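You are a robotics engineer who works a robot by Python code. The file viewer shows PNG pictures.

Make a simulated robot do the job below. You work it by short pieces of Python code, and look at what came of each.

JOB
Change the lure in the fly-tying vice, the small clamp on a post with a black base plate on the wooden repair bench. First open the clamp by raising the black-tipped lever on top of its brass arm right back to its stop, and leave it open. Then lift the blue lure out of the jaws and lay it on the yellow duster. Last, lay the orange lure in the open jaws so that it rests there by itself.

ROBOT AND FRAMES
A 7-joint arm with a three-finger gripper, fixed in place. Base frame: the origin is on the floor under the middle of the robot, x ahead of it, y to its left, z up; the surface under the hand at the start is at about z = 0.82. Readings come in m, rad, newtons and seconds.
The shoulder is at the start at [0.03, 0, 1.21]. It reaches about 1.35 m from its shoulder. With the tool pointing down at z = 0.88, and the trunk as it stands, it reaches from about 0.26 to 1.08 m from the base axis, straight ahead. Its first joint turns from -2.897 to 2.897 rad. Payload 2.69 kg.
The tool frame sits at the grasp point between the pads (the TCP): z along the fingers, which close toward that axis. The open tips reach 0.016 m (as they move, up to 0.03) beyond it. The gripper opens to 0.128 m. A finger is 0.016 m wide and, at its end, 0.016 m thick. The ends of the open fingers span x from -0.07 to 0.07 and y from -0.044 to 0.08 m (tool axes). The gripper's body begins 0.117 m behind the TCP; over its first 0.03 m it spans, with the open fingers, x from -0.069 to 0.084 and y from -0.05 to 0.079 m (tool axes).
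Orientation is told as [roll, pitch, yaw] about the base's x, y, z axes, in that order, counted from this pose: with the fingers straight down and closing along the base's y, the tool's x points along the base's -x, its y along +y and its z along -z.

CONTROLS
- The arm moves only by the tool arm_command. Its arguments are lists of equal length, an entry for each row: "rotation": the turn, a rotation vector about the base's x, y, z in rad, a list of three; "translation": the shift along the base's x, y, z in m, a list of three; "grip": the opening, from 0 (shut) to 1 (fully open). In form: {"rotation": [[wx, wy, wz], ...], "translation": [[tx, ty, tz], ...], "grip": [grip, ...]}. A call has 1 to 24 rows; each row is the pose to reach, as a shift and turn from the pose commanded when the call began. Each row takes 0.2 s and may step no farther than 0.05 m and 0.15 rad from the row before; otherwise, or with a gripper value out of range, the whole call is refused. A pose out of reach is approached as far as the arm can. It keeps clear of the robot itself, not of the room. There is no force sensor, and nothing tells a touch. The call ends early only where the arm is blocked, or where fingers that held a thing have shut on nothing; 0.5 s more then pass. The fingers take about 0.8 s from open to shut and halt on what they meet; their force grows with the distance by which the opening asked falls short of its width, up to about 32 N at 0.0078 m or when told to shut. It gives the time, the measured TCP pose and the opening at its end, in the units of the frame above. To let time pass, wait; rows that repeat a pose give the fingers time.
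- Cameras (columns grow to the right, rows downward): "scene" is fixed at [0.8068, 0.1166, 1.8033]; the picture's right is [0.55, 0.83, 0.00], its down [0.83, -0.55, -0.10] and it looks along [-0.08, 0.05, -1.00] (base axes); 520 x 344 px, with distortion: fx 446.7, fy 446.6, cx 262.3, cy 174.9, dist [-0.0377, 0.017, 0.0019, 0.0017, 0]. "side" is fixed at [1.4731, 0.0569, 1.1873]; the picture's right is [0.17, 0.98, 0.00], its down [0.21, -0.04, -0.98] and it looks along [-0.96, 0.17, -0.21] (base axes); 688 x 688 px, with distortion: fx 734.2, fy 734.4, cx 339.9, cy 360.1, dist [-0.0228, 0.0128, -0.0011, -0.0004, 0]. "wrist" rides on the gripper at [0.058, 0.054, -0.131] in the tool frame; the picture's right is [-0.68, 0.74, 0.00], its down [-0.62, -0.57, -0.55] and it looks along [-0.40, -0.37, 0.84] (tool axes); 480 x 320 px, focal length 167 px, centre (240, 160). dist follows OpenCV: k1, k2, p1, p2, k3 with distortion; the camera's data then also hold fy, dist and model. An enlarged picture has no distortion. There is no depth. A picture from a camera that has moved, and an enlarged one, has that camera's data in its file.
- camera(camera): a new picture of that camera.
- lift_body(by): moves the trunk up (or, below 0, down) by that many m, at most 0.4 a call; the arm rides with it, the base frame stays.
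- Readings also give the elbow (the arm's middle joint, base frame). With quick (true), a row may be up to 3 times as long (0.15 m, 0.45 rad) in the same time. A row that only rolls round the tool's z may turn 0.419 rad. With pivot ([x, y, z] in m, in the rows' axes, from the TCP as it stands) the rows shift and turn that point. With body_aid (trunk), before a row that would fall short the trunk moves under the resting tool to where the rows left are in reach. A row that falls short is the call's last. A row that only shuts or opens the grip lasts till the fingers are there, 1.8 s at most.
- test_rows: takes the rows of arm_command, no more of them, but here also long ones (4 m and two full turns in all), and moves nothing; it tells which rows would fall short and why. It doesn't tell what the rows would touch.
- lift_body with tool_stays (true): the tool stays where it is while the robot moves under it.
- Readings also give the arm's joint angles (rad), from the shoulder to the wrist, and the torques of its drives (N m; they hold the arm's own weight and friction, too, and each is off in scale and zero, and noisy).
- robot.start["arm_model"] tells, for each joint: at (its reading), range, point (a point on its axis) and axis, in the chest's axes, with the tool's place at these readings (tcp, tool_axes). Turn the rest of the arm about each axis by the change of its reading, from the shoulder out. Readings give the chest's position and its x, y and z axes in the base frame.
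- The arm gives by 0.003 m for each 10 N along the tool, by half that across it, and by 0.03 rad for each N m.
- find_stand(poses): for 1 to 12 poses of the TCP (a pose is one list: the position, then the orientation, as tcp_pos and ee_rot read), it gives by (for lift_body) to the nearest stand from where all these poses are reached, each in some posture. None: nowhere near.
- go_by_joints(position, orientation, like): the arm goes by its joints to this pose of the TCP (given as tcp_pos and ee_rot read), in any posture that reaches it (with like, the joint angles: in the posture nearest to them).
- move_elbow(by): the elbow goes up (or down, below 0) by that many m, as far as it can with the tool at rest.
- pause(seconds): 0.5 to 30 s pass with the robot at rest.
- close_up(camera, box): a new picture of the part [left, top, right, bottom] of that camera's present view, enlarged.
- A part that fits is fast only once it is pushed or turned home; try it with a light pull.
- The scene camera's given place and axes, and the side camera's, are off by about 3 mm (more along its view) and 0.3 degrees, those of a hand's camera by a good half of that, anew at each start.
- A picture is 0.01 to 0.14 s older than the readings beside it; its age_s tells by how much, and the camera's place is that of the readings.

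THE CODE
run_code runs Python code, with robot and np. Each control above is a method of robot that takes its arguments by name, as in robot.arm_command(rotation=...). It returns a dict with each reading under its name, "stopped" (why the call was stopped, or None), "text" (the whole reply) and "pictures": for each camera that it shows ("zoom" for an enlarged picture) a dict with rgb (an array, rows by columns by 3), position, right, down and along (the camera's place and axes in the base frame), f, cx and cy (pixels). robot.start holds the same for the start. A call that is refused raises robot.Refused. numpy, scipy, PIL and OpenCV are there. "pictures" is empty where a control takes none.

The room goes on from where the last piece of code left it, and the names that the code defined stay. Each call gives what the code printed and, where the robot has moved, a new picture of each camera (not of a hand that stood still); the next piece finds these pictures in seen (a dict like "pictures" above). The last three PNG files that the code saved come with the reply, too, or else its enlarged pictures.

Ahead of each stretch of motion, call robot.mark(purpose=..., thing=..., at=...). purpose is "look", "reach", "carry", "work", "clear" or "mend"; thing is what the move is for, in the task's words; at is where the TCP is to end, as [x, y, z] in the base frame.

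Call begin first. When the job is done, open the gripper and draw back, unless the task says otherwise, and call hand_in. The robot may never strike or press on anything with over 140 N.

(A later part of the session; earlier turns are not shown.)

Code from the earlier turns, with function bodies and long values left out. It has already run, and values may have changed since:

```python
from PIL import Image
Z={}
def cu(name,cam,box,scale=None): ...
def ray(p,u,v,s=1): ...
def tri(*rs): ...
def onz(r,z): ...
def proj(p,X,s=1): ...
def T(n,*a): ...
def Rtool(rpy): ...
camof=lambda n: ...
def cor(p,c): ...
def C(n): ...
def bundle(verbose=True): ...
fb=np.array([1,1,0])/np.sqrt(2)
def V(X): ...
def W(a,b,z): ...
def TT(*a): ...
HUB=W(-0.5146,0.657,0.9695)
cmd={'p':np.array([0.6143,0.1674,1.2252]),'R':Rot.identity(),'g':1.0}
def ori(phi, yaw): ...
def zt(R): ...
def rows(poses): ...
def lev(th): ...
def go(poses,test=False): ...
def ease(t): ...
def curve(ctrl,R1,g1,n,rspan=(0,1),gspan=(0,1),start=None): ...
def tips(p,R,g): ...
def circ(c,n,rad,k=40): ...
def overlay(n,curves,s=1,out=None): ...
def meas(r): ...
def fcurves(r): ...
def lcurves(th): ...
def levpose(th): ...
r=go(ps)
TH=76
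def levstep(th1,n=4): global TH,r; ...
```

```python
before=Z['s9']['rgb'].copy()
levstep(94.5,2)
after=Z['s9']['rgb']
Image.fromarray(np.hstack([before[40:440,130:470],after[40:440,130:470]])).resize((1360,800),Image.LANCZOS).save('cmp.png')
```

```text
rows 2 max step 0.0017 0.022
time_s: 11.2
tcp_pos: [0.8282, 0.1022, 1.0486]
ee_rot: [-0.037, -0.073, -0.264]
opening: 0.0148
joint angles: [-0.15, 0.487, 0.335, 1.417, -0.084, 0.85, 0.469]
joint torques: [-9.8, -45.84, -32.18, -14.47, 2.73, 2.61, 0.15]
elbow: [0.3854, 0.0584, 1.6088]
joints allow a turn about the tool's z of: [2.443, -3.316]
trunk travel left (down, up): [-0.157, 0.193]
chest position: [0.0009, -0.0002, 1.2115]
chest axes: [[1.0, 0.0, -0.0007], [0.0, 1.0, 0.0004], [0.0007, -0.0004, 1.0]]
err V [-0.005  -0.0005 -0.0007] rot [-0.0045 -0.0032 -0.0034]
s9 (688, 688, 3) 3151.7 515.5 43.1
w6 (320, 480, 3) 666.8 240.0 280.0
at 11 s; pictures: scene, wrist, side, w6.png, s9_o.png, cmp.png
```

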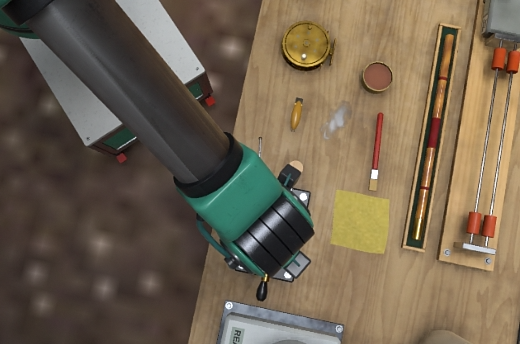

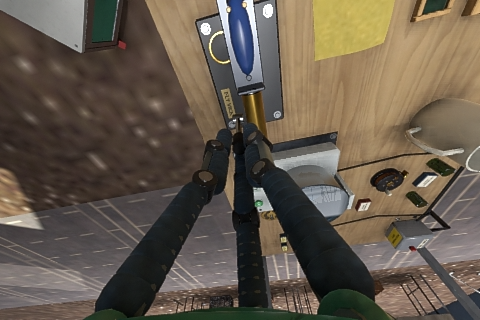

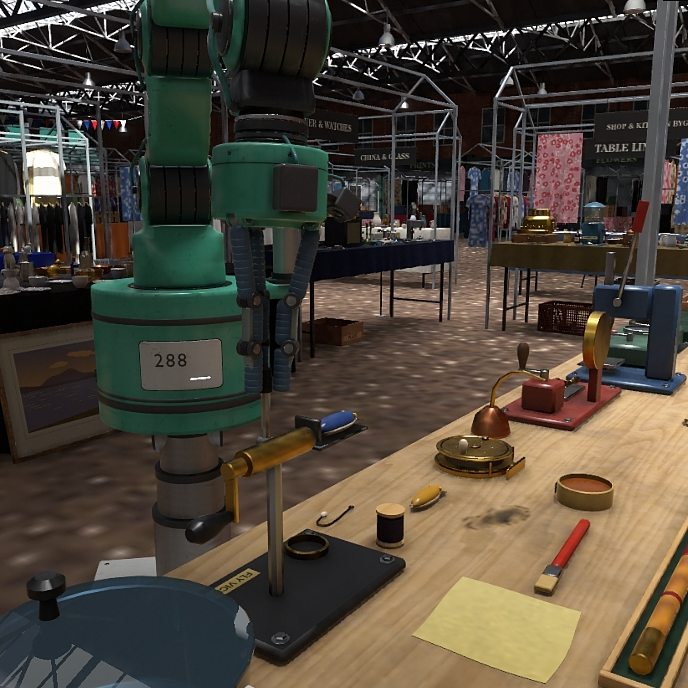

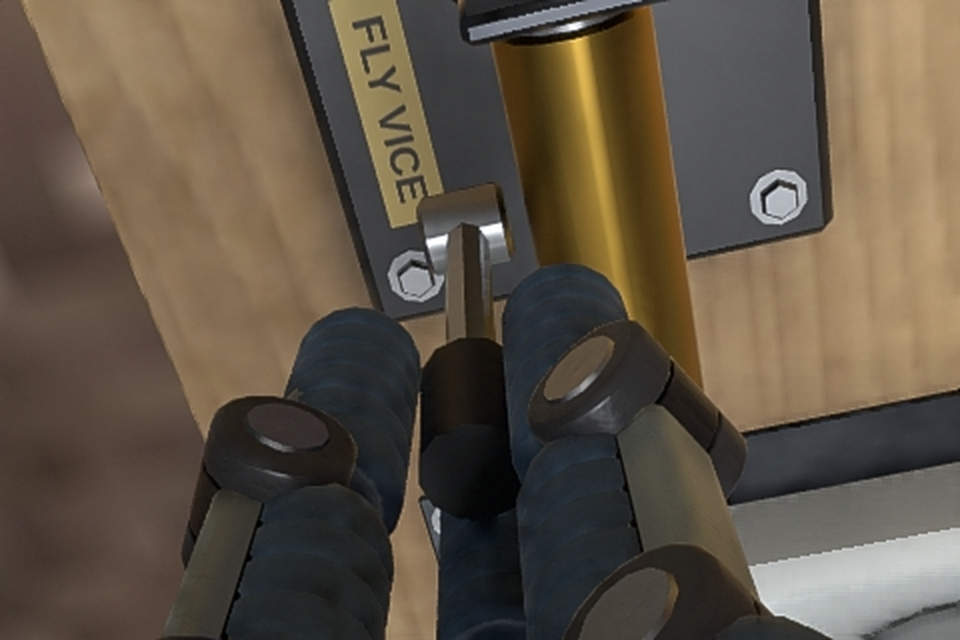

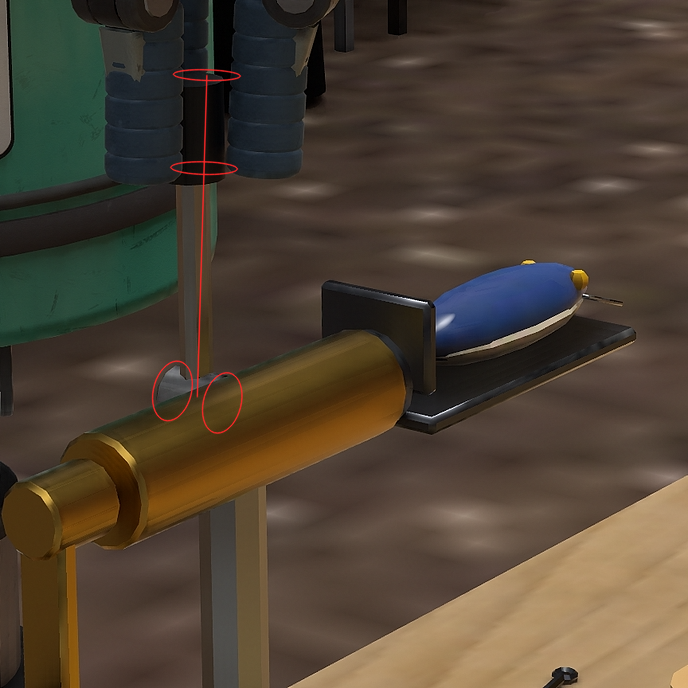

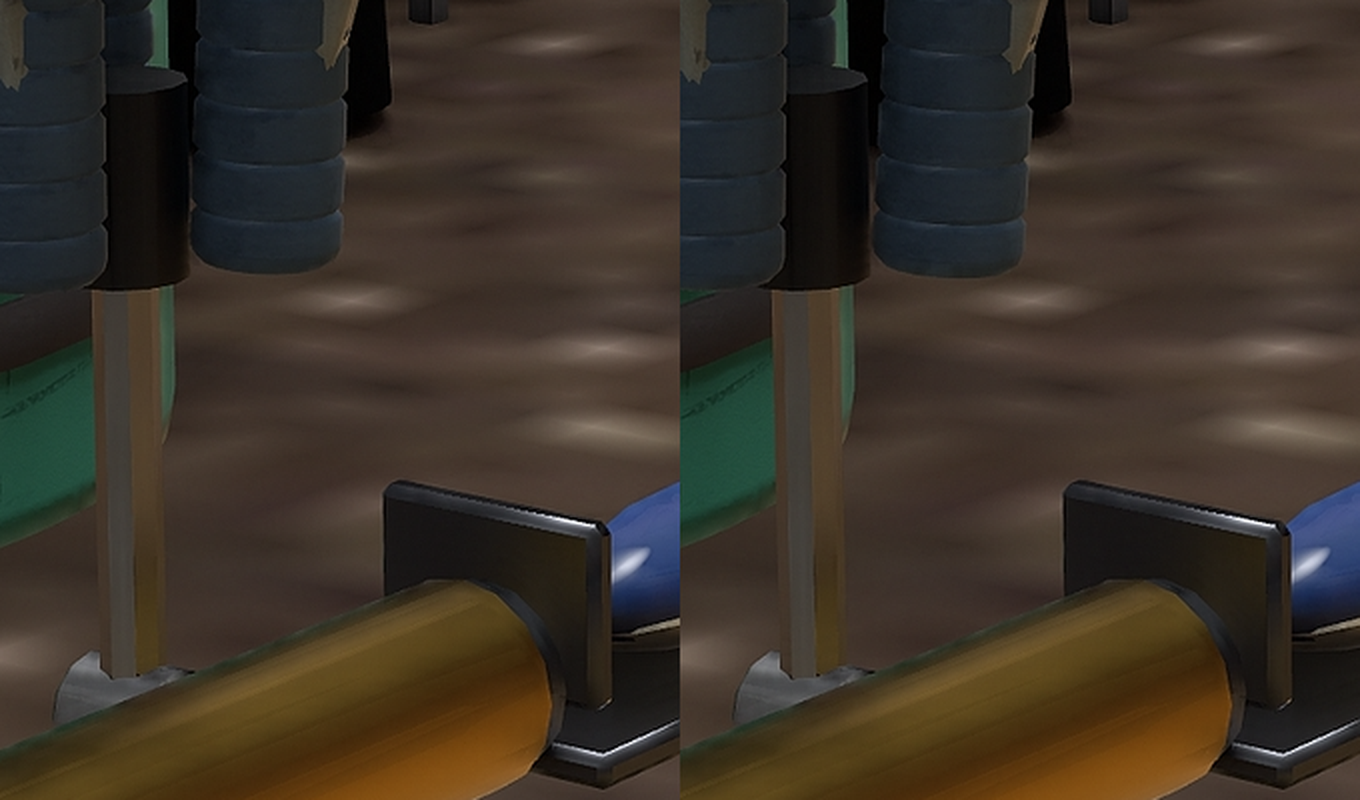

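```python
cu('s10','side',[270,370,385,485]); cu('w7','wrist',[160,0,325,110],2)
stop_ref=Z['s9']['rgb'].copy()
```

```text
s10 (688, 688, 3) 4385.8 418.0 -59.2
w7 (320, 480, 3) 484.9 232.7 465.5
at 11 s; pictures: s10.png, w7.png
```

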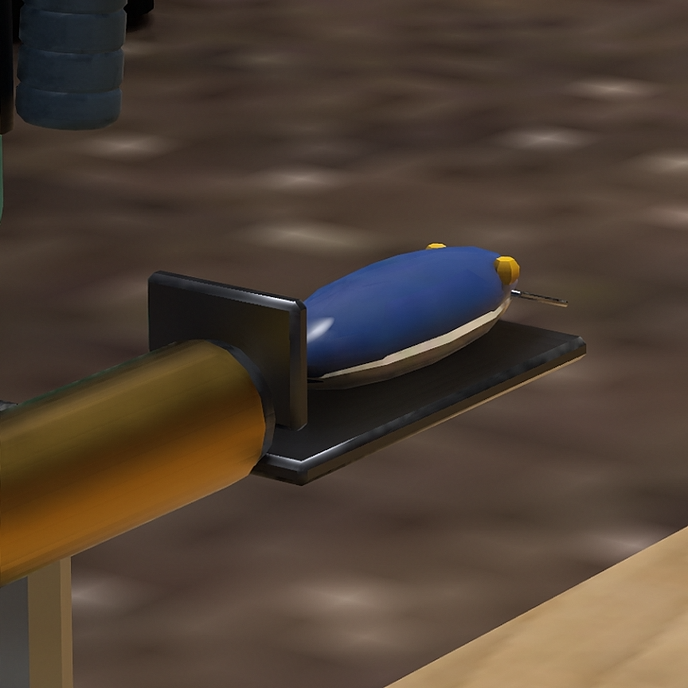

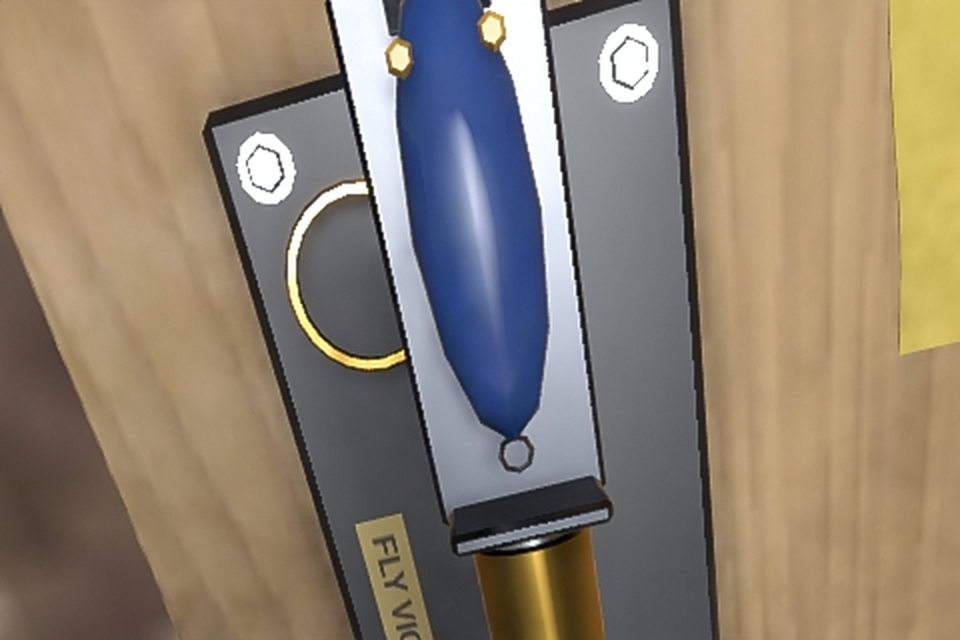

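```python
print('eyeR',TT(('s10',507,269),('w7',492,30,2)))
print('eyeL',TT(('s10',436,255),('w7',399,57,2)))
print('ring',V(onz(ray(C('w7'),516,453,2),0.9712)))
print('uj top R',TT(('s10',298,303),('w7',610,510,2)))
print('uj top L',TT(('s10',156,273),('w7',453,546,2)))
def onb(r_,b):
    o,d=r_; return o+d*(b-o@fb)/(d@fb)
print(V(onb(ray(C('s10'),507,269),0.6865)),V(onb(ray(C('s10'),568,303),0.687)))
print(V(onz(ray(C('w7'),629,62,2),0.8337)),V(onz(ray(C('w7'),266,167,2),0.8337)))
```

```text
eyeR (array([0.7752, 0.1953, 0.9752]), array([-0.4101,  0.6863,  0.9752]), array([0.0004, 0.0004]))
eyeL (array([0.765 , 0.1851, 0.9752]), array([-0.4101,  0.6718,  0.9752]), array([0.0006, 0.0006]))
ring [-0.4684  0.6794  0.9712]
uj top R (array([0.8285, 0.1519, 0.9875]), array([-0.4784,  0.6933,  0.9875]), array([0.0007, 0.0007]))
uj top L (array([0.8078, 0.1318, 0.9873]), array([-0.478 ,  0.6644,  0.9873]), array([0.0004, 0.0004]))
[-0.4112  0.6865  0.9755] [-0.393  0.687  0.965]
[-0.4127  0.729   0.8337] [-0.4126  0.6293  0.8337]
at 11 s; pictures: none, as the robot has not moved
```

```python
RG=ori(0,15); GO=0.056/0.128
BL=W(-0.4346,0.679,0.9715)
def gpose(Lc): return Lc+W(0,0.0063+0.0008,-0.009+0.002+0.029)
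p0,Rc,_=cmd['p'],cmd['R'],cmd['g']
rel=p0+W(-0.004,0,0.001); up=rel+W(0.002,0,0.038)
psA=[(p0+W(-0.002,0,0),Rc,0.2),(rel,Rc,0.3)]
psA+=curve([up],ori(-2,-10),0.32,4,start=psA[-1])
preB=gpose(BL)+W(0,0,0.03)
psB=curve([up+W(0.04,0.012,0.025),preB+W(0,0,0.07),preB],RG,GO,8,rspan=(0,.8),gspan=(0.2,.9),start=psA[-1])
def levclear(q):
    top=HUB+0.07*lev(91); d=[]
    for t in tips(*q):
        h=max(np.linalg.norm((t-top)[:2])-0.015,0); v=max(t[2]-top[2],0); d.append(np.hypot(h,v))
    return round(min(d),4)
for q in psA+psB: print(V(q[0]),levclear(q))
t=go(psA+psB,test=True)
if 'every row' in t and min(levclear(q) for q in psB)>0.012:
    robot.mark(purpose='clear',thing='black-tipped lever',at=up.tolist())
    r=go(psA)
    robot.mark(purpose='reach',thing='blue lure',at=gpose(BL).tolist())
    r=go(psB)
    cu('s9','side',[220,350,380,510]); cu('w8','wrist',[170,70,320,170],2)
    overlay('s9',fcurves(r)+lcurves(91))
```

```text
[-0.5103  0.6584  1.0493] 0.005
[-0.5123  0.6584  1.0503] 0.0103
[-0.512   0.6584  1.0562] 0.0108
[-0.5113  0.6584  1.0693] 0.0118
[-0.5106  0.6584  1.0823] 0.0177
[-0.5103  0.6584  1.0883] 0.0226
[-0.5055  0.6599  1.0911] 0.0237
[-0.492   0.6642  1.0967] 0.028
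[-0.4719  0.6713  1.098 ] 0.0308
[-0.452   0.6789  1.0864] 0.0352
[-0.4404  0.6836  1.0654] 0.0446
[-0.4358  0.6856  1.0445] 0.0509
[-0.4347  0.6861  1.0293] 0.0519
[-0.4346  0.6861  1.0235] 0.052
rows 14 max step 0.0245 0.1
every row is in reach
rows 6 max step 0.0131 0.034
time_s: 12.9
tcp_pos: [0.8264, 0.1069, 1.0884]
ee_rot: [-0.02, -0.027, -0.175]
opening: 0.0408
joint angles: [-0.141, 0.48, 0.302, 1.389, -0.033, 0.949, 0.335]
joint torques: [0.29, -42.65, -32.55, -18.06, -0.23, 0.18, 0.26]
elbow: [0.3821, 0.0509, 1.6199]
joints allow a turn about the tool's z of: [2.618, -3.316]
trunk travel left (down, up): [-0.157, 0.193]
chest position: [-0.0002, -0.0005, 1.2099]
chest axes: [[1.0, 0.0, -0.0001], [0.0, 1.0, -0.0001], [0.0001, 0.0001, 1.0]]
err V [0.0016 0.0015 0.0001] rot [ 0.0009  0.0013 -0.0008]
rows 8 max step 0.0245 0.1
time_s: 14.9
tcp_pos: [0.7917, 0.1787, 1.024]
ee_rot: [0.001, -0.003, 0.264]
opening: 0.0545
joint angles: [-0.23, 0.494, 0.356, 1.433, 0.0, 0.857, -0.033]
joint torques: [0.68, -42.39, -31.45, -16.37, -0.07, 0.09, 0.27]
elbow: [0.3868, 0.0829, 1.6019]
joints allow a turn about the tool's z of: [2.967, -2.967]
trunk travel left (down, up): [-0.157, 0.193]
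chest position: [-0.0003, -0.0004, 1.21]
chest axes: [[1.0, 0.0, 0.0], [0.0, 1.0, -0.0001], [0.0, 0.0001, 1.0]]
err V [0.0011 0.0001 0.0005] rot [-0.0031 -0.0006  0.0022]
s9 (688, 688, 3) 3151.7 515.5 43.1
w8 (320, 480, 3) 533.4 224.0 288.0
at 15 s; pictures: scene, wrist, side, s9.png, w8.png, s9_o.png
```

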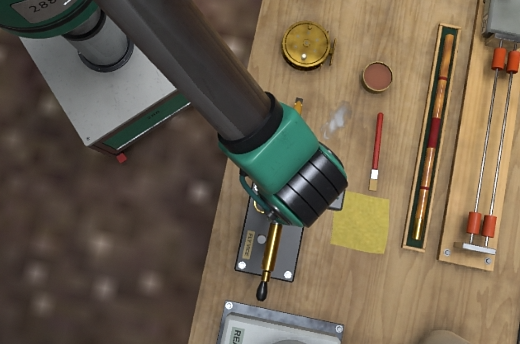

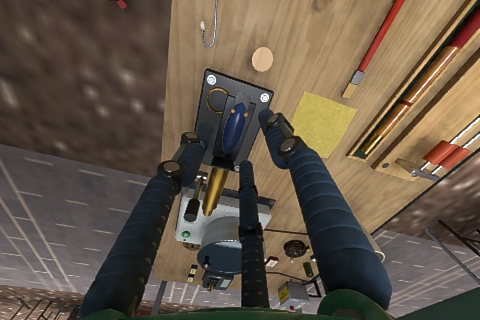

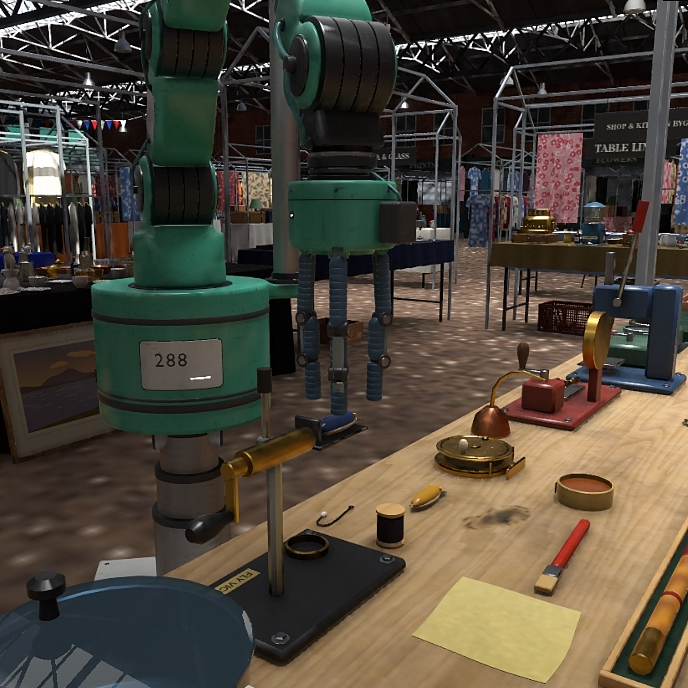

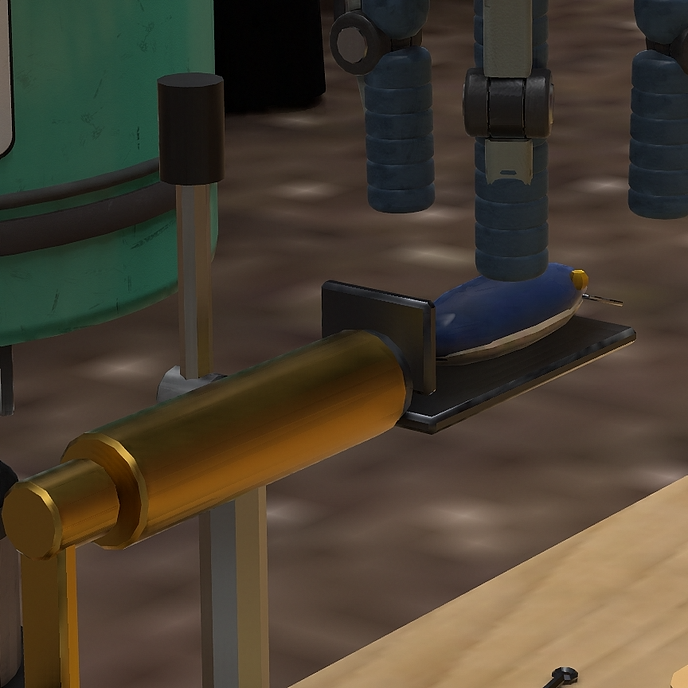

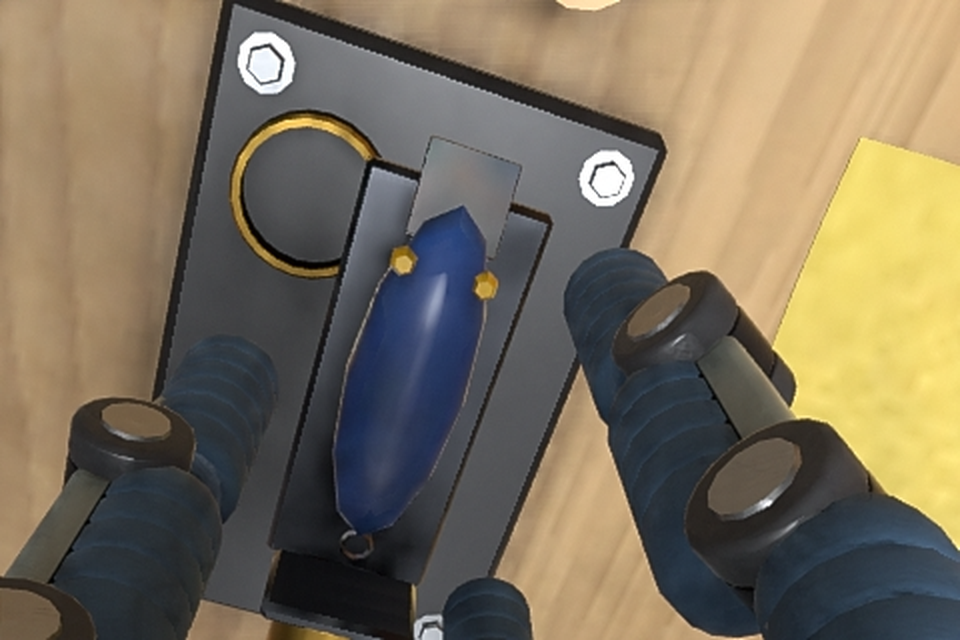

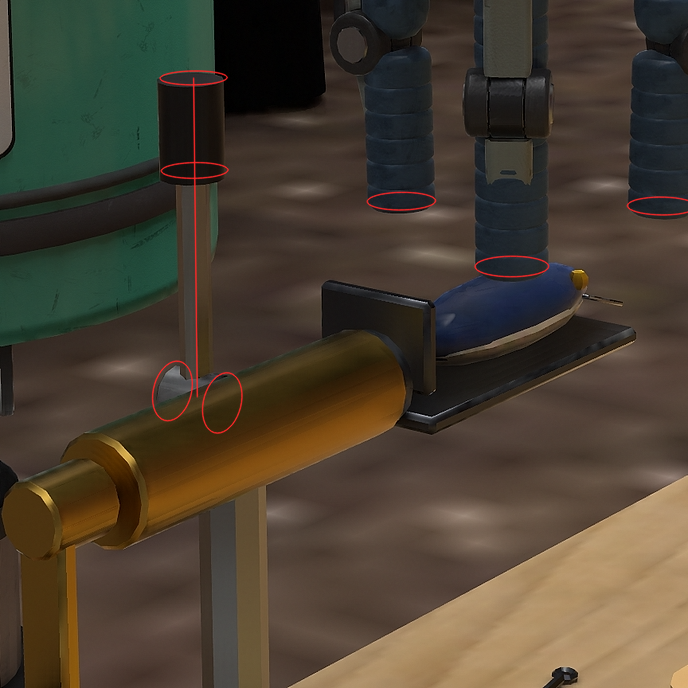

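```python
print(V(onz(ray(C('w8'),485,286,2),0.9752)),V(onz(ray(C('w8'),403,261,2),0.9752)),V(onz(ray(C('w8'),356,545,2),0.9712)))
def gpose(Lc): return Lc+W(0,0.0063+0.0003,-0.009+0.0025+0.030)
gB=gpose(BL)
ps=curve([gB],RG,0.050/0.128,5,gspan=(0.5,1))
ps+=[(gB,RG,0.040/0.128),(gB,RG,0.027/0.128)]
robot.mark(purpose='reach',thing='blue lure',at=gB.tolist())
r=go(ps)
cu('s9','side',[270,370,385,485]); cu('w8','wrist',[170,70,320,170],2)
```

```text
[-0.4098  0.687   0.9752] [-0.4099  0.6726  0.9752] [-0.4685  0.6797  0.9712]
rows 7 max step 0.0084 0.0
time_s: 17.1
tcp_pos: [0.7912, 0.1779, 0.9949]
ee_rot: [-0.001, 0.003, 0.263]
opening: 0.0301
joint angles: [-0.229, 0.517, 0.372, 1.429, 0.0, 0.824, -0.035]
joint torques: [0.29, -43.05, -32.19, -16.76, -0.19, 0.29, 0.29]
elbow: [0.3996, 0.086, 1.5909]
joints allow a turn about the tool's z of: [2.967, -2.967]
trunk travel left (down, up): [-0.157, 0.193]
chest position: [-0.0001, -0.0005, 1.2099]
chest axes: [[1.0, 0.0, -0.0002], [0.0, 1.0, -0.0001], [0.0002, 0.0001, 1.0]]
err V [ 0.0009 -0.0003 -0.0001] rot [0.0031 0.0006 0.0012]
s9 (688, 688, 3) 4385.8 418.0 -59.2
w8 (320, 480, 3) 533.4 224.0 288.0
at 17 s; pictures: scene, wrist, side, s9.png, w8.png
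```

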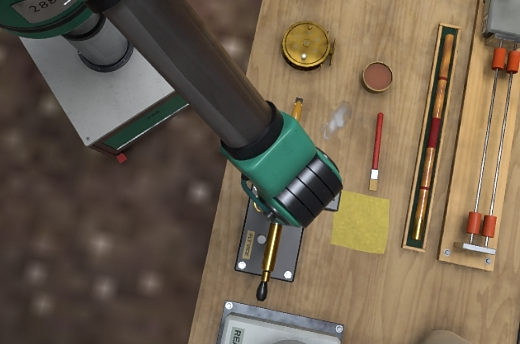

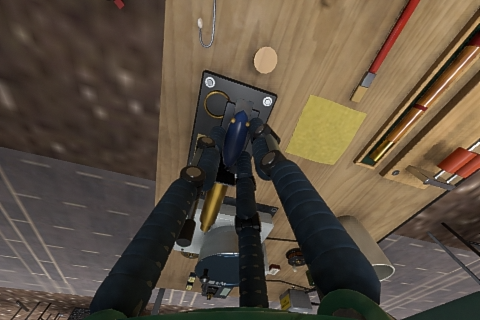

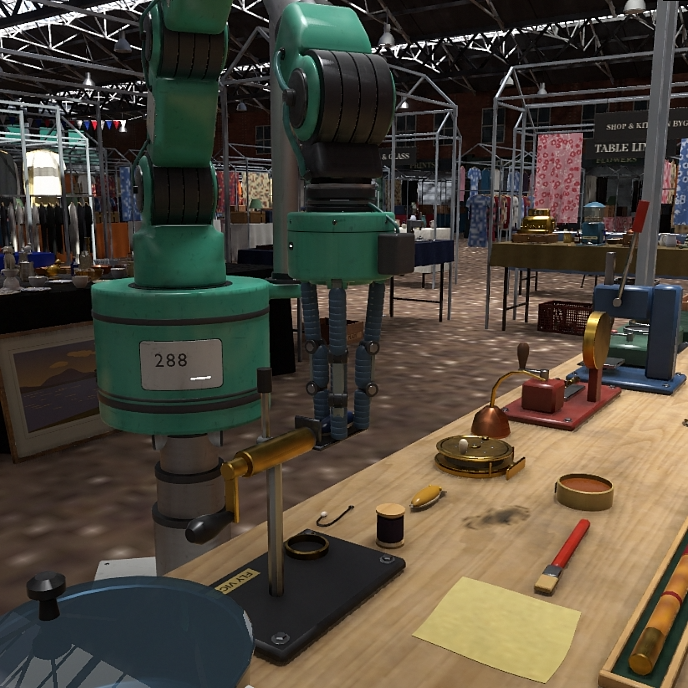

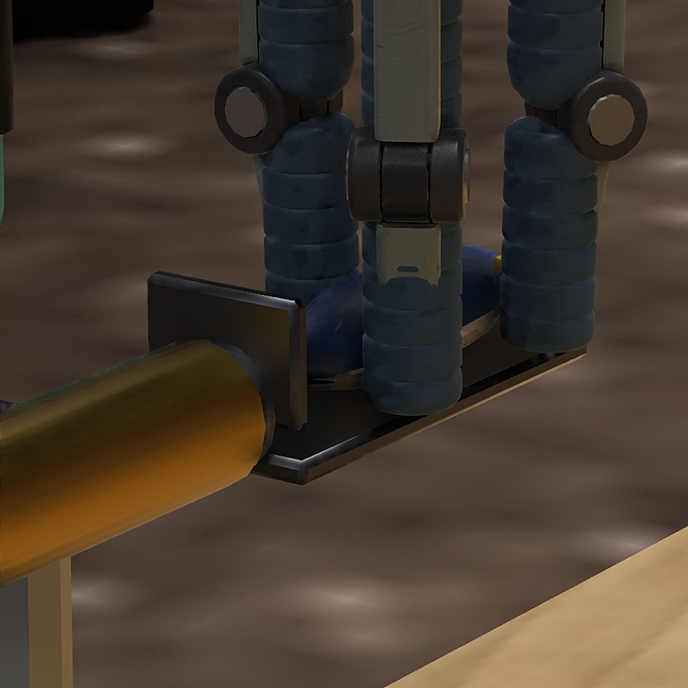

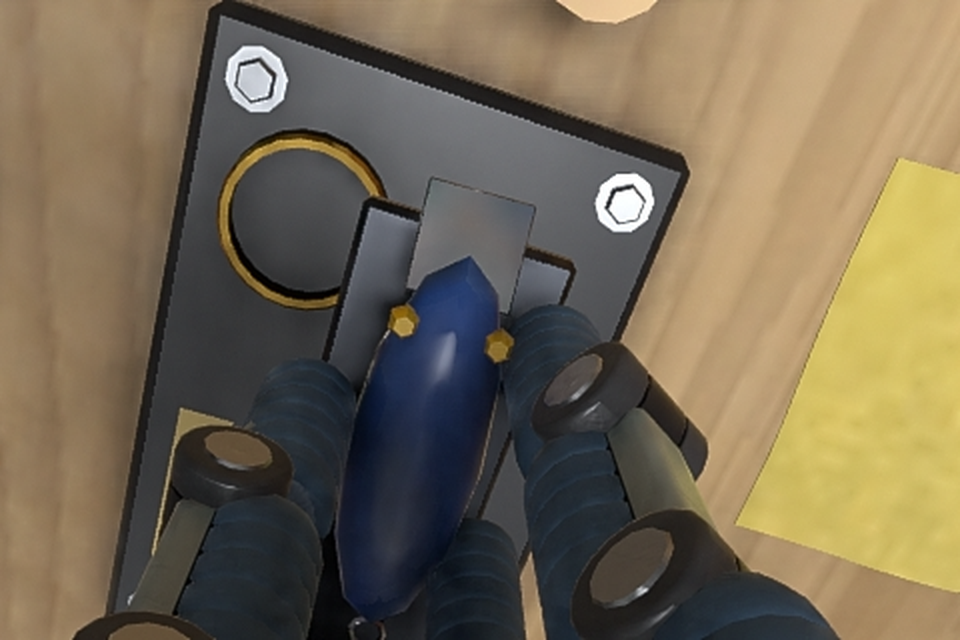

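```python
print(V(onz(ray(C('w8'),499,346,2),0.9752)),V(onz(ray(C('w8'),403,322,2),0.9752)),V(onz(ray(C('w8'),366,632,2),0.9712)))
cu('s11','side',[400,520,600,688]); cu('w9','wrist',[270,80,390,175],2); cu('t8','scene',[310,180,420,265],2)
```

```text
[-0.4121  0.6866  0.9752] [-0.4129  0.672   0.9752] [-0.4718  0.6821  0.9712]
s11 (688, 688, 3) 2501.5 -205.1 -492.1
w9 (320, 480, 3) 561.5 -63.2 269.5
t8 (347, 520, 3) 1815.8 -158.4 -20.6
at 17 s; pictures: s11.png, w9.png, t8.png
```

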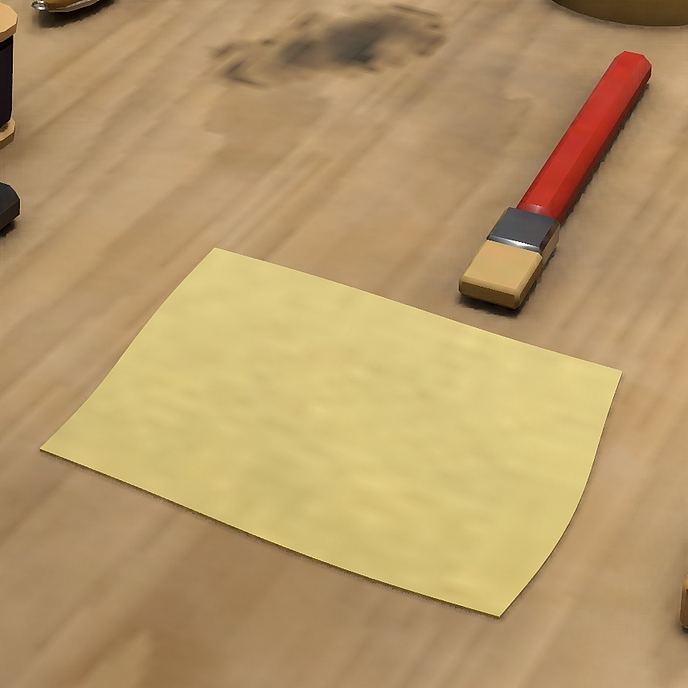

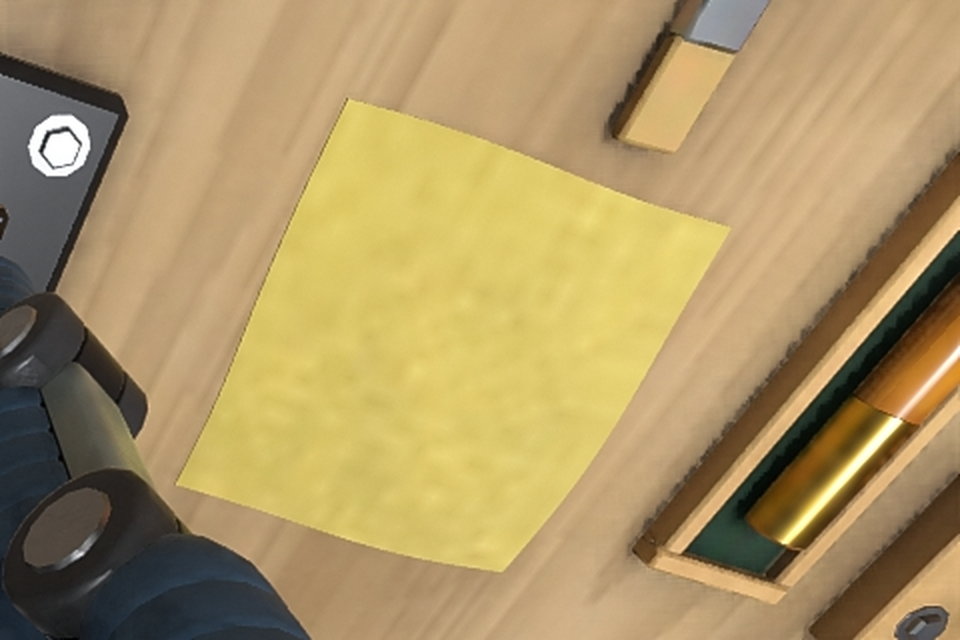

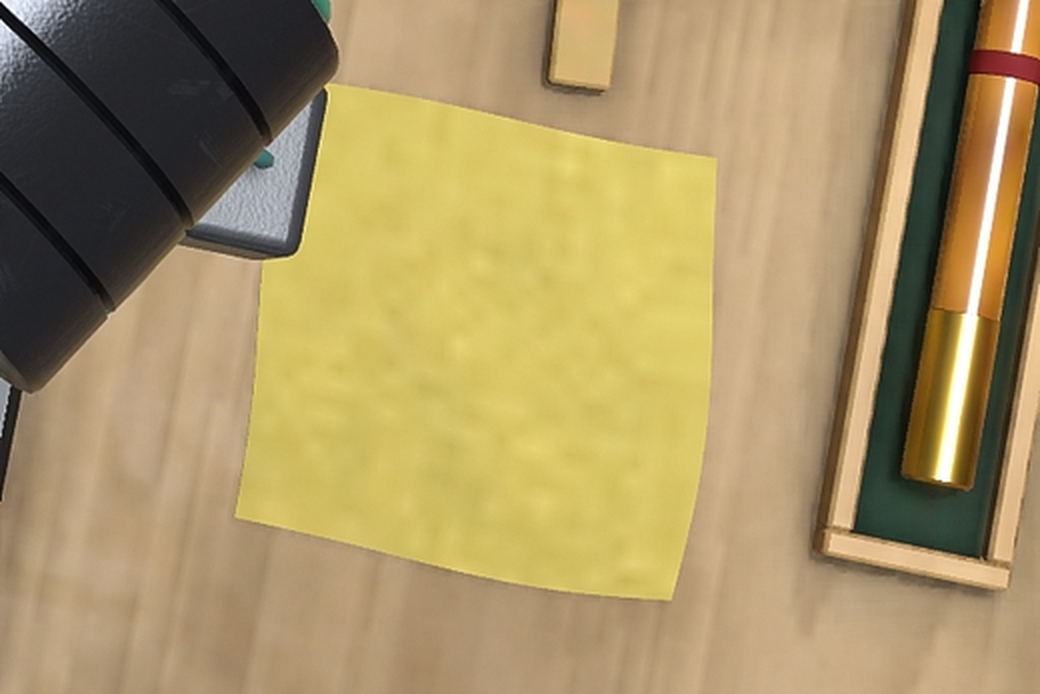

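```python
cs=[TT(('s11',622,371),('w9',730,227,2),('t8',717,158,2)),TT(('s11',499,616),('w9',503,572,2),('t8',671,600,2)),TT(('s11',40,449),('w9',177,484,2),('t8',236,517,2)),TT(('s11',214,248),('w9',347,99,2))]
for c in cs: print(c[1],c[2])
DU=np.mean([c[0] for c in cs],axis=0); print(V(DU))
GH=cmd['g']
pD=gpose(DU+W(-0.002,0,0.009)); print(V(pD))
preD=pD+W(0,0,0.015)
ps=curve([gB+W(0.005,0,0.10),gB+W(0.005,0.10,0.07),preD+W(0,0.0,0.22),preD],RG,GH,16)
for q in ps: print(V(q[0]),levclear(q))
t=go(ps,test=True)
if 'every row' in t and abs(DU[2]-0.82)<0.004:
    robot.mark(purpose='carry',thing='blue lure',at=pD.tolist())
    r=go(ps)
    cu('s12','side',[430,540,570,680]); cu('w10','wrist',[170,70,320,170],2)
```

```text
[-0.3811  0.9169  0.8192] [0.0002 0.0006 0.0006]
[-0.4999  0.9254  0.8197] [0.0003 0.001  0.001 ]
[-0.5019  0.8073  0.8194] [0.0003 0.0007 0.0006]
[-0.3833  0.7987  0.819 ] [0.0002 0.0002]
[-0.4415  0.8621  0.8193]
[-0.4435  0.8687  0.8518]
[-0.4344  0.6857  0.9991] 0.0571
[-0.4338  0.6867  1.0108] 0.0581
[-0.4329  0.6913  1.0283] 0.0615
[-0.4321  0.7045  1.0476] 0.0704
[-0.432   0.7287  1.061 ] 0.0806
[-0.433   0.7594  1.0644] 0.099
[-0.4351  0.7917  1.0574] 0.1227
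[-0.4376  0.8207  1.0394] 0.1461
[-0.4399  0.8419  1.0126] 0.1641
[-0.4415  0.8549  0.9821] 0.1755
[-0.4426  0.8623  0.9519] 0.1819
[-0.4431  0.8661  0.9243] 0.1853
[-0.4434  0.8678  0.9008] 0.1869
[-0.4435  0.8685  0.8827] 0.1874
[-0.4435  0.8687  0.871 ] 0.1876
[-0.4435  0.8687  0.8668] 0.1876
rows 16 max step 0.0342 0
every row is in reach
rows 16 max step 0.0342 0
time_s: 20.7
tcp_pos: [0.9268, 0.3017, 0.8681]
ee_rot: [-0.001, 0.003, 0.263]
opening: 0.0301
joint angles: [-0.325, 0.991, 0.257, 0.941, 0.0, 0.955, 0.061]
joint torques: [0.77, -55.74, -35.14, -17.5, -0.06, 0.12, 0.19]
elbow: [0.5113, 0.1595, 1.4066]
joints allow a turn about the tool's z of: [2.793, -2.967]
trunk travel left (down, up): [-0.157, 0.193]
chest position: [-0.0003, -0.0005, 1.2099]
chest axes: [[1.0, 0.0, 0.0], [0.0, 1.0, -0.0001], [0.0, 0.0001, 1.0]]
err V [ 0.0015 -0.      0.0013] rot [0.0031 0.0006 0.0012]
s12 (688, 688, 3) 3559.4 -436.9 -874.2
w10 (320, 480, 3) 533.4 224.0 288.0
at 21 s; pictures: scene, wrist, side, s12.png, w10.png
```

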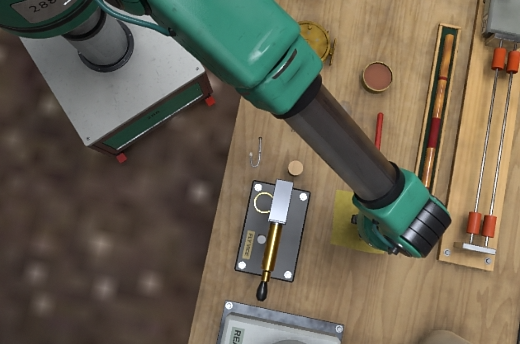

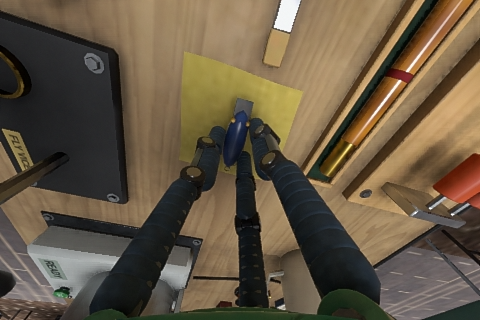

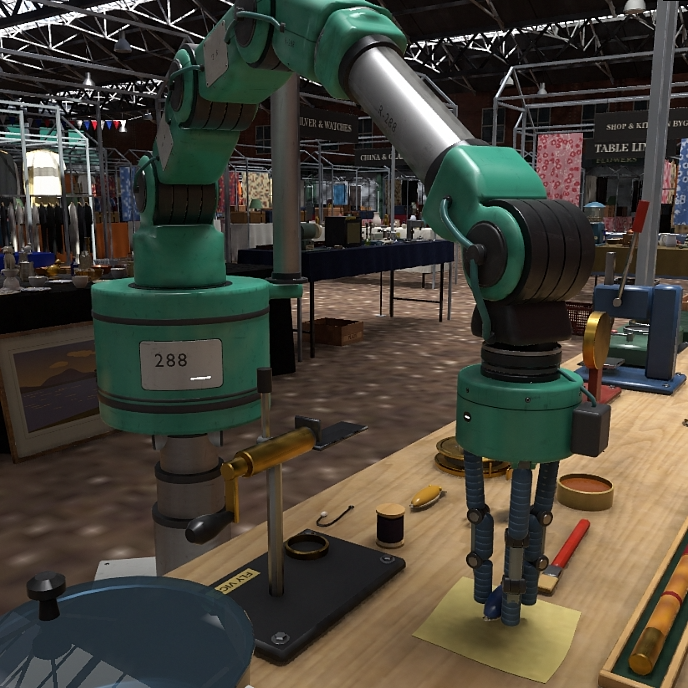

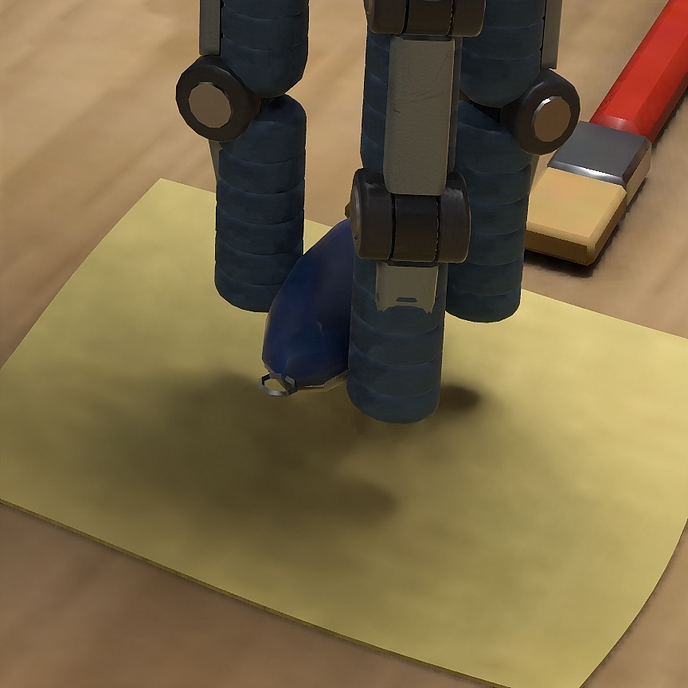

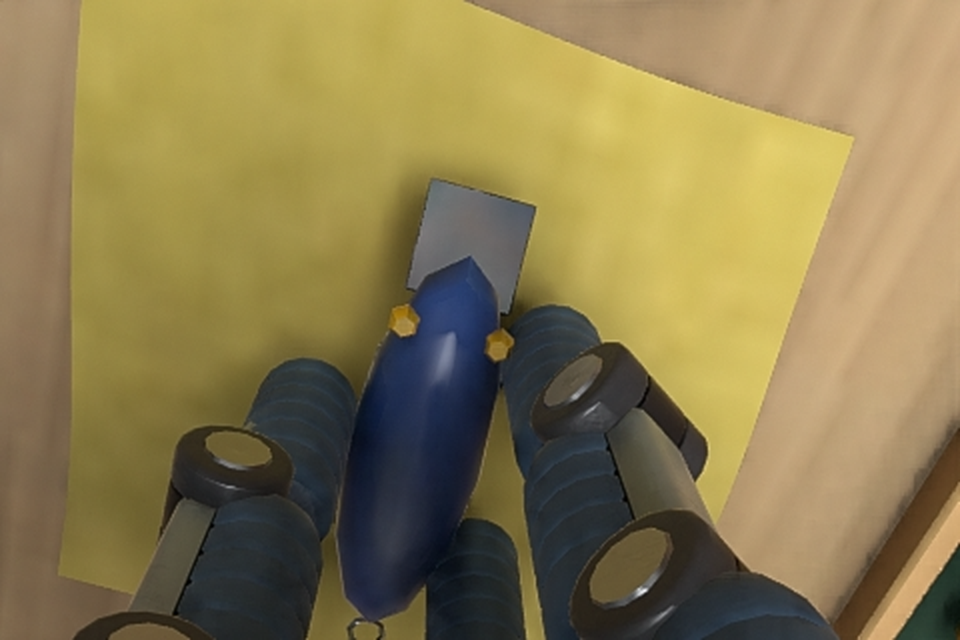

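```python
print('ring',TT(('s12',277,384),('w10',366,632,2)))
pD2=pD+W(0,0,-0.0008)
robot.mark(purpose='carry',thing='blue lure',at=pD2.tolist())
r=go(curve([pD2],RG,GH,4))
OL=W(-0.2388,0.679,0.827)
gO=gpose(OL)+W(-0.002,-0.0008,0); preO=gO+W(0,0,0.03)
upD=pD2+W(0,0,0.035)
psA=[(pD2,RG,0.052/0.128)]; psA+=curve([upD],RG,0.052/0.128,4,start=psA[-1])
psB=curve([upD+W(0.04,-0.01,0.07),preO+W(0,0.03,0.10),preO],RG,GO,13,start=psA[-1])
for q in psB: print(V(q[0]))
if r['stopped'] is None:
    robot.mark(purpose='clear',thing='blue lure',at=upD.tolist())
    r=go(psA)
    robot.mark(purpose='reach',thing='orange lure',at=gO.tolist())
    r=go(psB)
    cu('s12','side',[400,520,600,688]); cu('w10','wrist',[170,70,320,170],2); cu('s13','side',[370,420,485,535]); overlay('s13',fcurves(r),out='s13.png')
```

```text
ring (array([0.9506, 0.2737, 0.844 ]), array([-0.4786,  0.8657,  0.844 ]), array([0.0002, 0.0002]))
rows 4 max step 0.0054 0
time_s: 21.9
tcp_pos: [0.9289, 0.3014, 0.8517]
ee_rot: [-0.001, 0.003, 0.263]
opening: 0.0301
joint angles: [-0.323, 1.009, 0.262, 0.932, 0.002, 0.941, 0.059]
joint torques: [0.68, -54.71, -34.79, -17.13, -0.13, 0.08, 0.28]
elbow: [0.5115, 0.1614, 1.3981]
joints allow a turn about the tool's z of: [2.793, -2.967]
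trunk travel left (down, up): [-0.157, 0.193]
chest position: [0.0, -0.0005, 1.21]
chest axes: [[1.0, 0.0, -0.0002], [0.0, 1.0, -0.0001], [0.0002, 0.0001, 1.0]]
err V [-0.0002  0.0013  0.0007] rot [0.0031 0.0006 0.0012]
[-0.4407  0.8678  0.8906]
[-0.4317  0.8638  0.902 ]
[-0.4159  0.8545  0.916 ]
[-0.3944  0.8395  0.929 ]
[-0.3691  0.8199  0.9393]
[-0.3417  0.797   0.9456]
[-0.314   0.7723  0.9471]
[-0.2881  0.7472  0.9431]
[-0.2661  0.7239  0.9329]
[-0.2507  0.7049  0.9171]
[-0.243   0.6925  0.8994]
[-0.2409  0.6865  0.8857]
[-0.2408  0.6848  0.8805]
rows 5 max step 0.012 0
time_s: 23.8
tcp_pos: [0.9291, 0.3007, 0.8855]
ee_rot: [-0.001, 0.003, 0.263]
opening: 0.0523
joint angles: [-0.323, 0.97, 0.255, 0.948, 0.002, 0.97, 0.059]
joint torques: [0.03, -55.21, -35.46, -18.03, -0.12, 0.13, 0.27]
elbow: [0.5081, 0.1579, 1.4159]
joints allow a turn about the tool's z of: [2.793, -2.967]
trunk travel left (down, up): [-0.157, 0.193]
chest position: [0.0, -0.0005, 1.2099]
chest axes: [[1.0, 0.0, -0.0003], [0.0, 1.0, -0.0001], [0.0003, 0.0001, 1.0]]
err V [-0.0008  0.0009 -0.0005] rot [0.0031 0.0006 0.0012]
rows 13 max step 0.0372 0
time_s: 26.8
tcp_pos: [0.6566, 0.315, 0.8806]
ee_rot: [-0.002, 0.003, 0.263]
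opening: 0.0551
joint angles: [-0.466, 0.483, 0.529, 1.553, -0.002, 0.578, 0.204]
joint torques: [0.53, -41.01, -29.63, -12.86, -0.05, 0.16, 0.16]
elbow: [0.3739, 0.1724, 1.5594]
joints allow a turn about the tool's z of: [2.793, -3.142]
trunk travel left (down, up): [-0.157, 0.193]
chest position: [-0.0001, -0.0005, 1.2099]
chest axes: [[1.0, 0.0, -0.0002], [0.0, 1.0, -0.0001], [0.0002, 0.0001, 1.0]]
err V [-0.0007  0.0022  0.0001] rot [ 0.0036 -0.0002  0.0012]
s12 (688, 688, 3) 2501.5 -205.1 -492.1
w10 (320, 480, 3) 533.4 224.0 288.0
s13 (688, 688, 3) 4373.0 -179.1 -357.1
at 27 s; pictures: scene, wrist, side, s12.png, w10.png, s13.png
```

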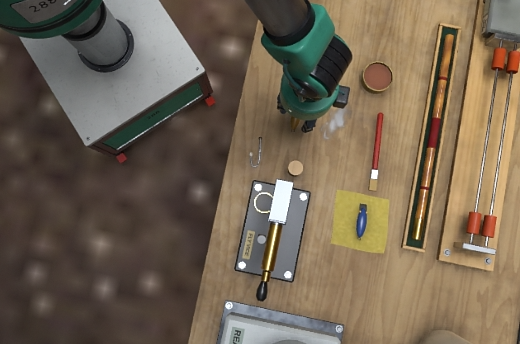

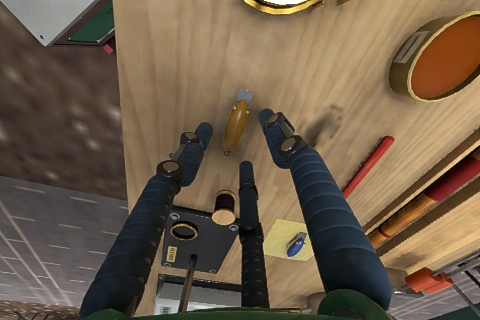

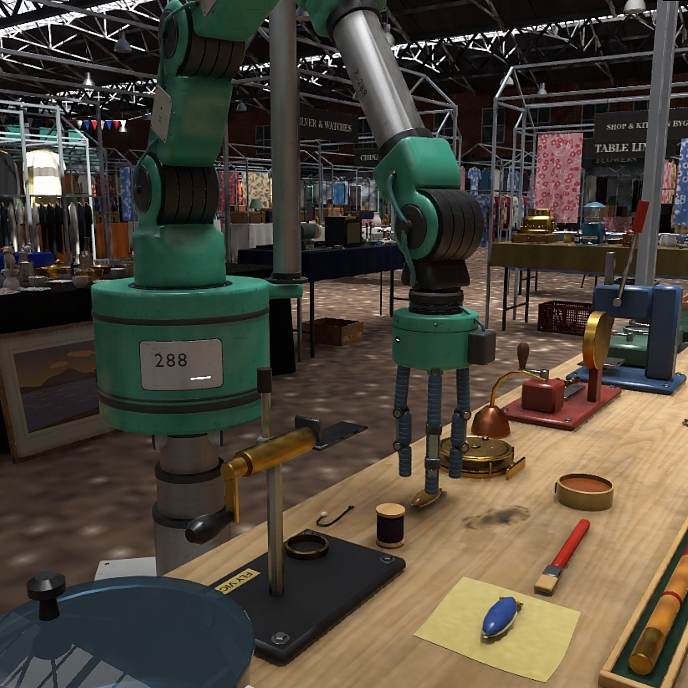

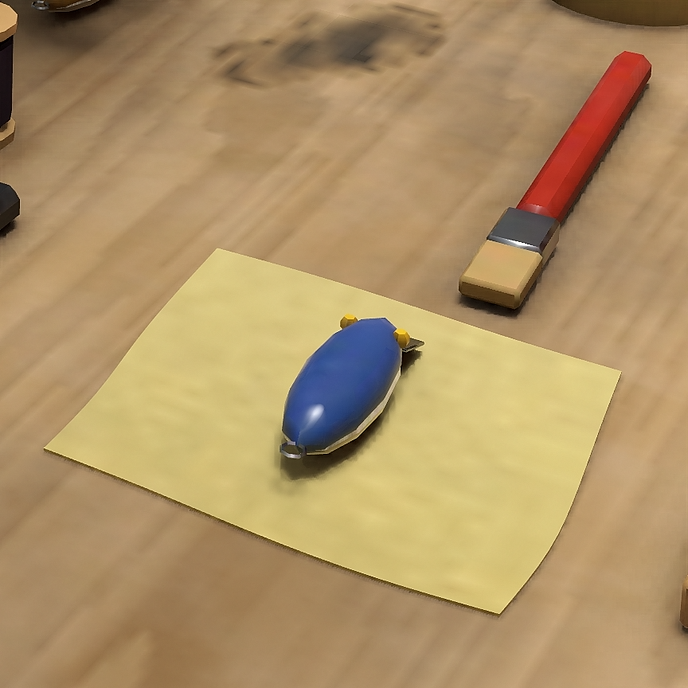

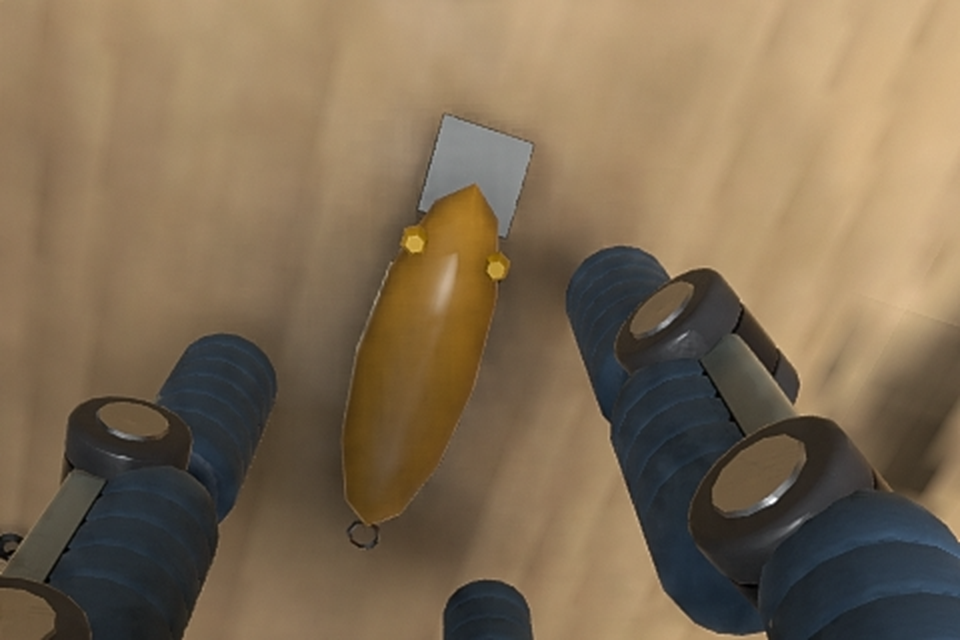

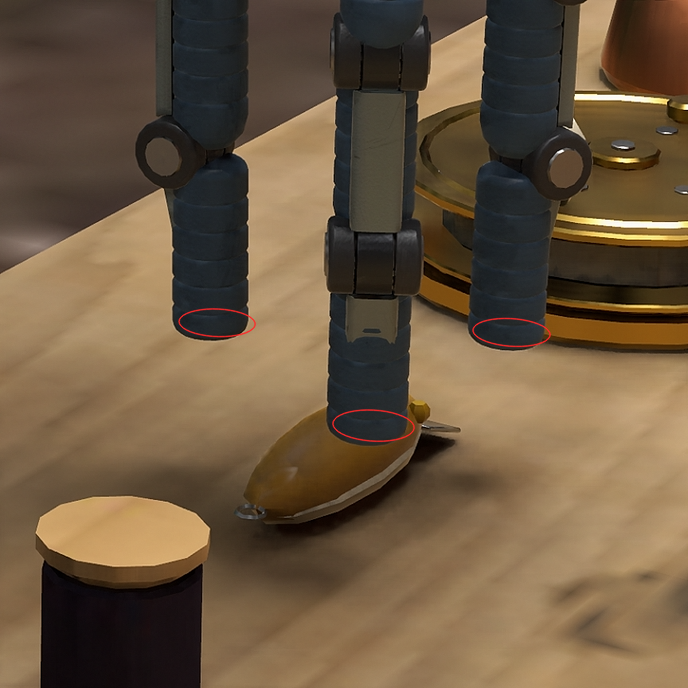

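```python
print(V(onz(ray(C('w10'),497,267,2),0.8306)),V(onz(ray(C('w10'),414,241,2),0.8306)),V(onz(ray(C('w10'),363,534,2),0.827)))
gO=gO+W(0.0005,-0.0005,0)
ps=curve([gO],RG,0.050/0.128,5,gspan=(0.5,1))
ps+=[(gO,RG,0.040/0.128),(gO,RG,GH)]
robot.mark(purpose='reach',thing='orange lure',at=gO.tolist())
r=go(ps)
cu('w11','wrist',[170,70,320,170],2); cu('s13','side',[370,420,485,535])
```

```text
[-0.2157  0.6868  0.8306] [-0.2158  0.6722  0.8306] [-0.2756  0.6793  0.827 ]
rows 7 max step 0.0089 0
time_s: 29.0
tcp_pos: [0.6545, 0.3158, 0.8499]
ee_rot: [-0.002, 0.005, 0.263]
opening: 0.0302
joint angles: [-0.468, 0.518, 0.545, 1.538, -0.003, 0.543, 0.208]
joint torques: [-0.01, -39.97, -29.65, -12.76, -0.17, 0.17, 0.23]
elbow: [0.3864, 0.1799, 1.5432]
joints allow a turn about the tool's z of: [2.793, -3.142]
trunk travel left (down, up): [-0.157, 0.193]
chest position: [-0.0002, -0.0005, 1.2099]
chest axes: [[1.0, 0.0, -0.0001], [0.0, 1.0, -0.0001], [0.0001, 0.0001, 1.0]]
err V [ 0.0008  0.0018 -0.0006] rot [0.0053 0.0008 0.0012]
w11 (320, 480, 3) 533.4 224.0 288.0
s13 (688, 688, 3) 4373.0 -179.1 -357.1
at 29 s; pictures: scene, wrist, side, w11.png, s13.png
```

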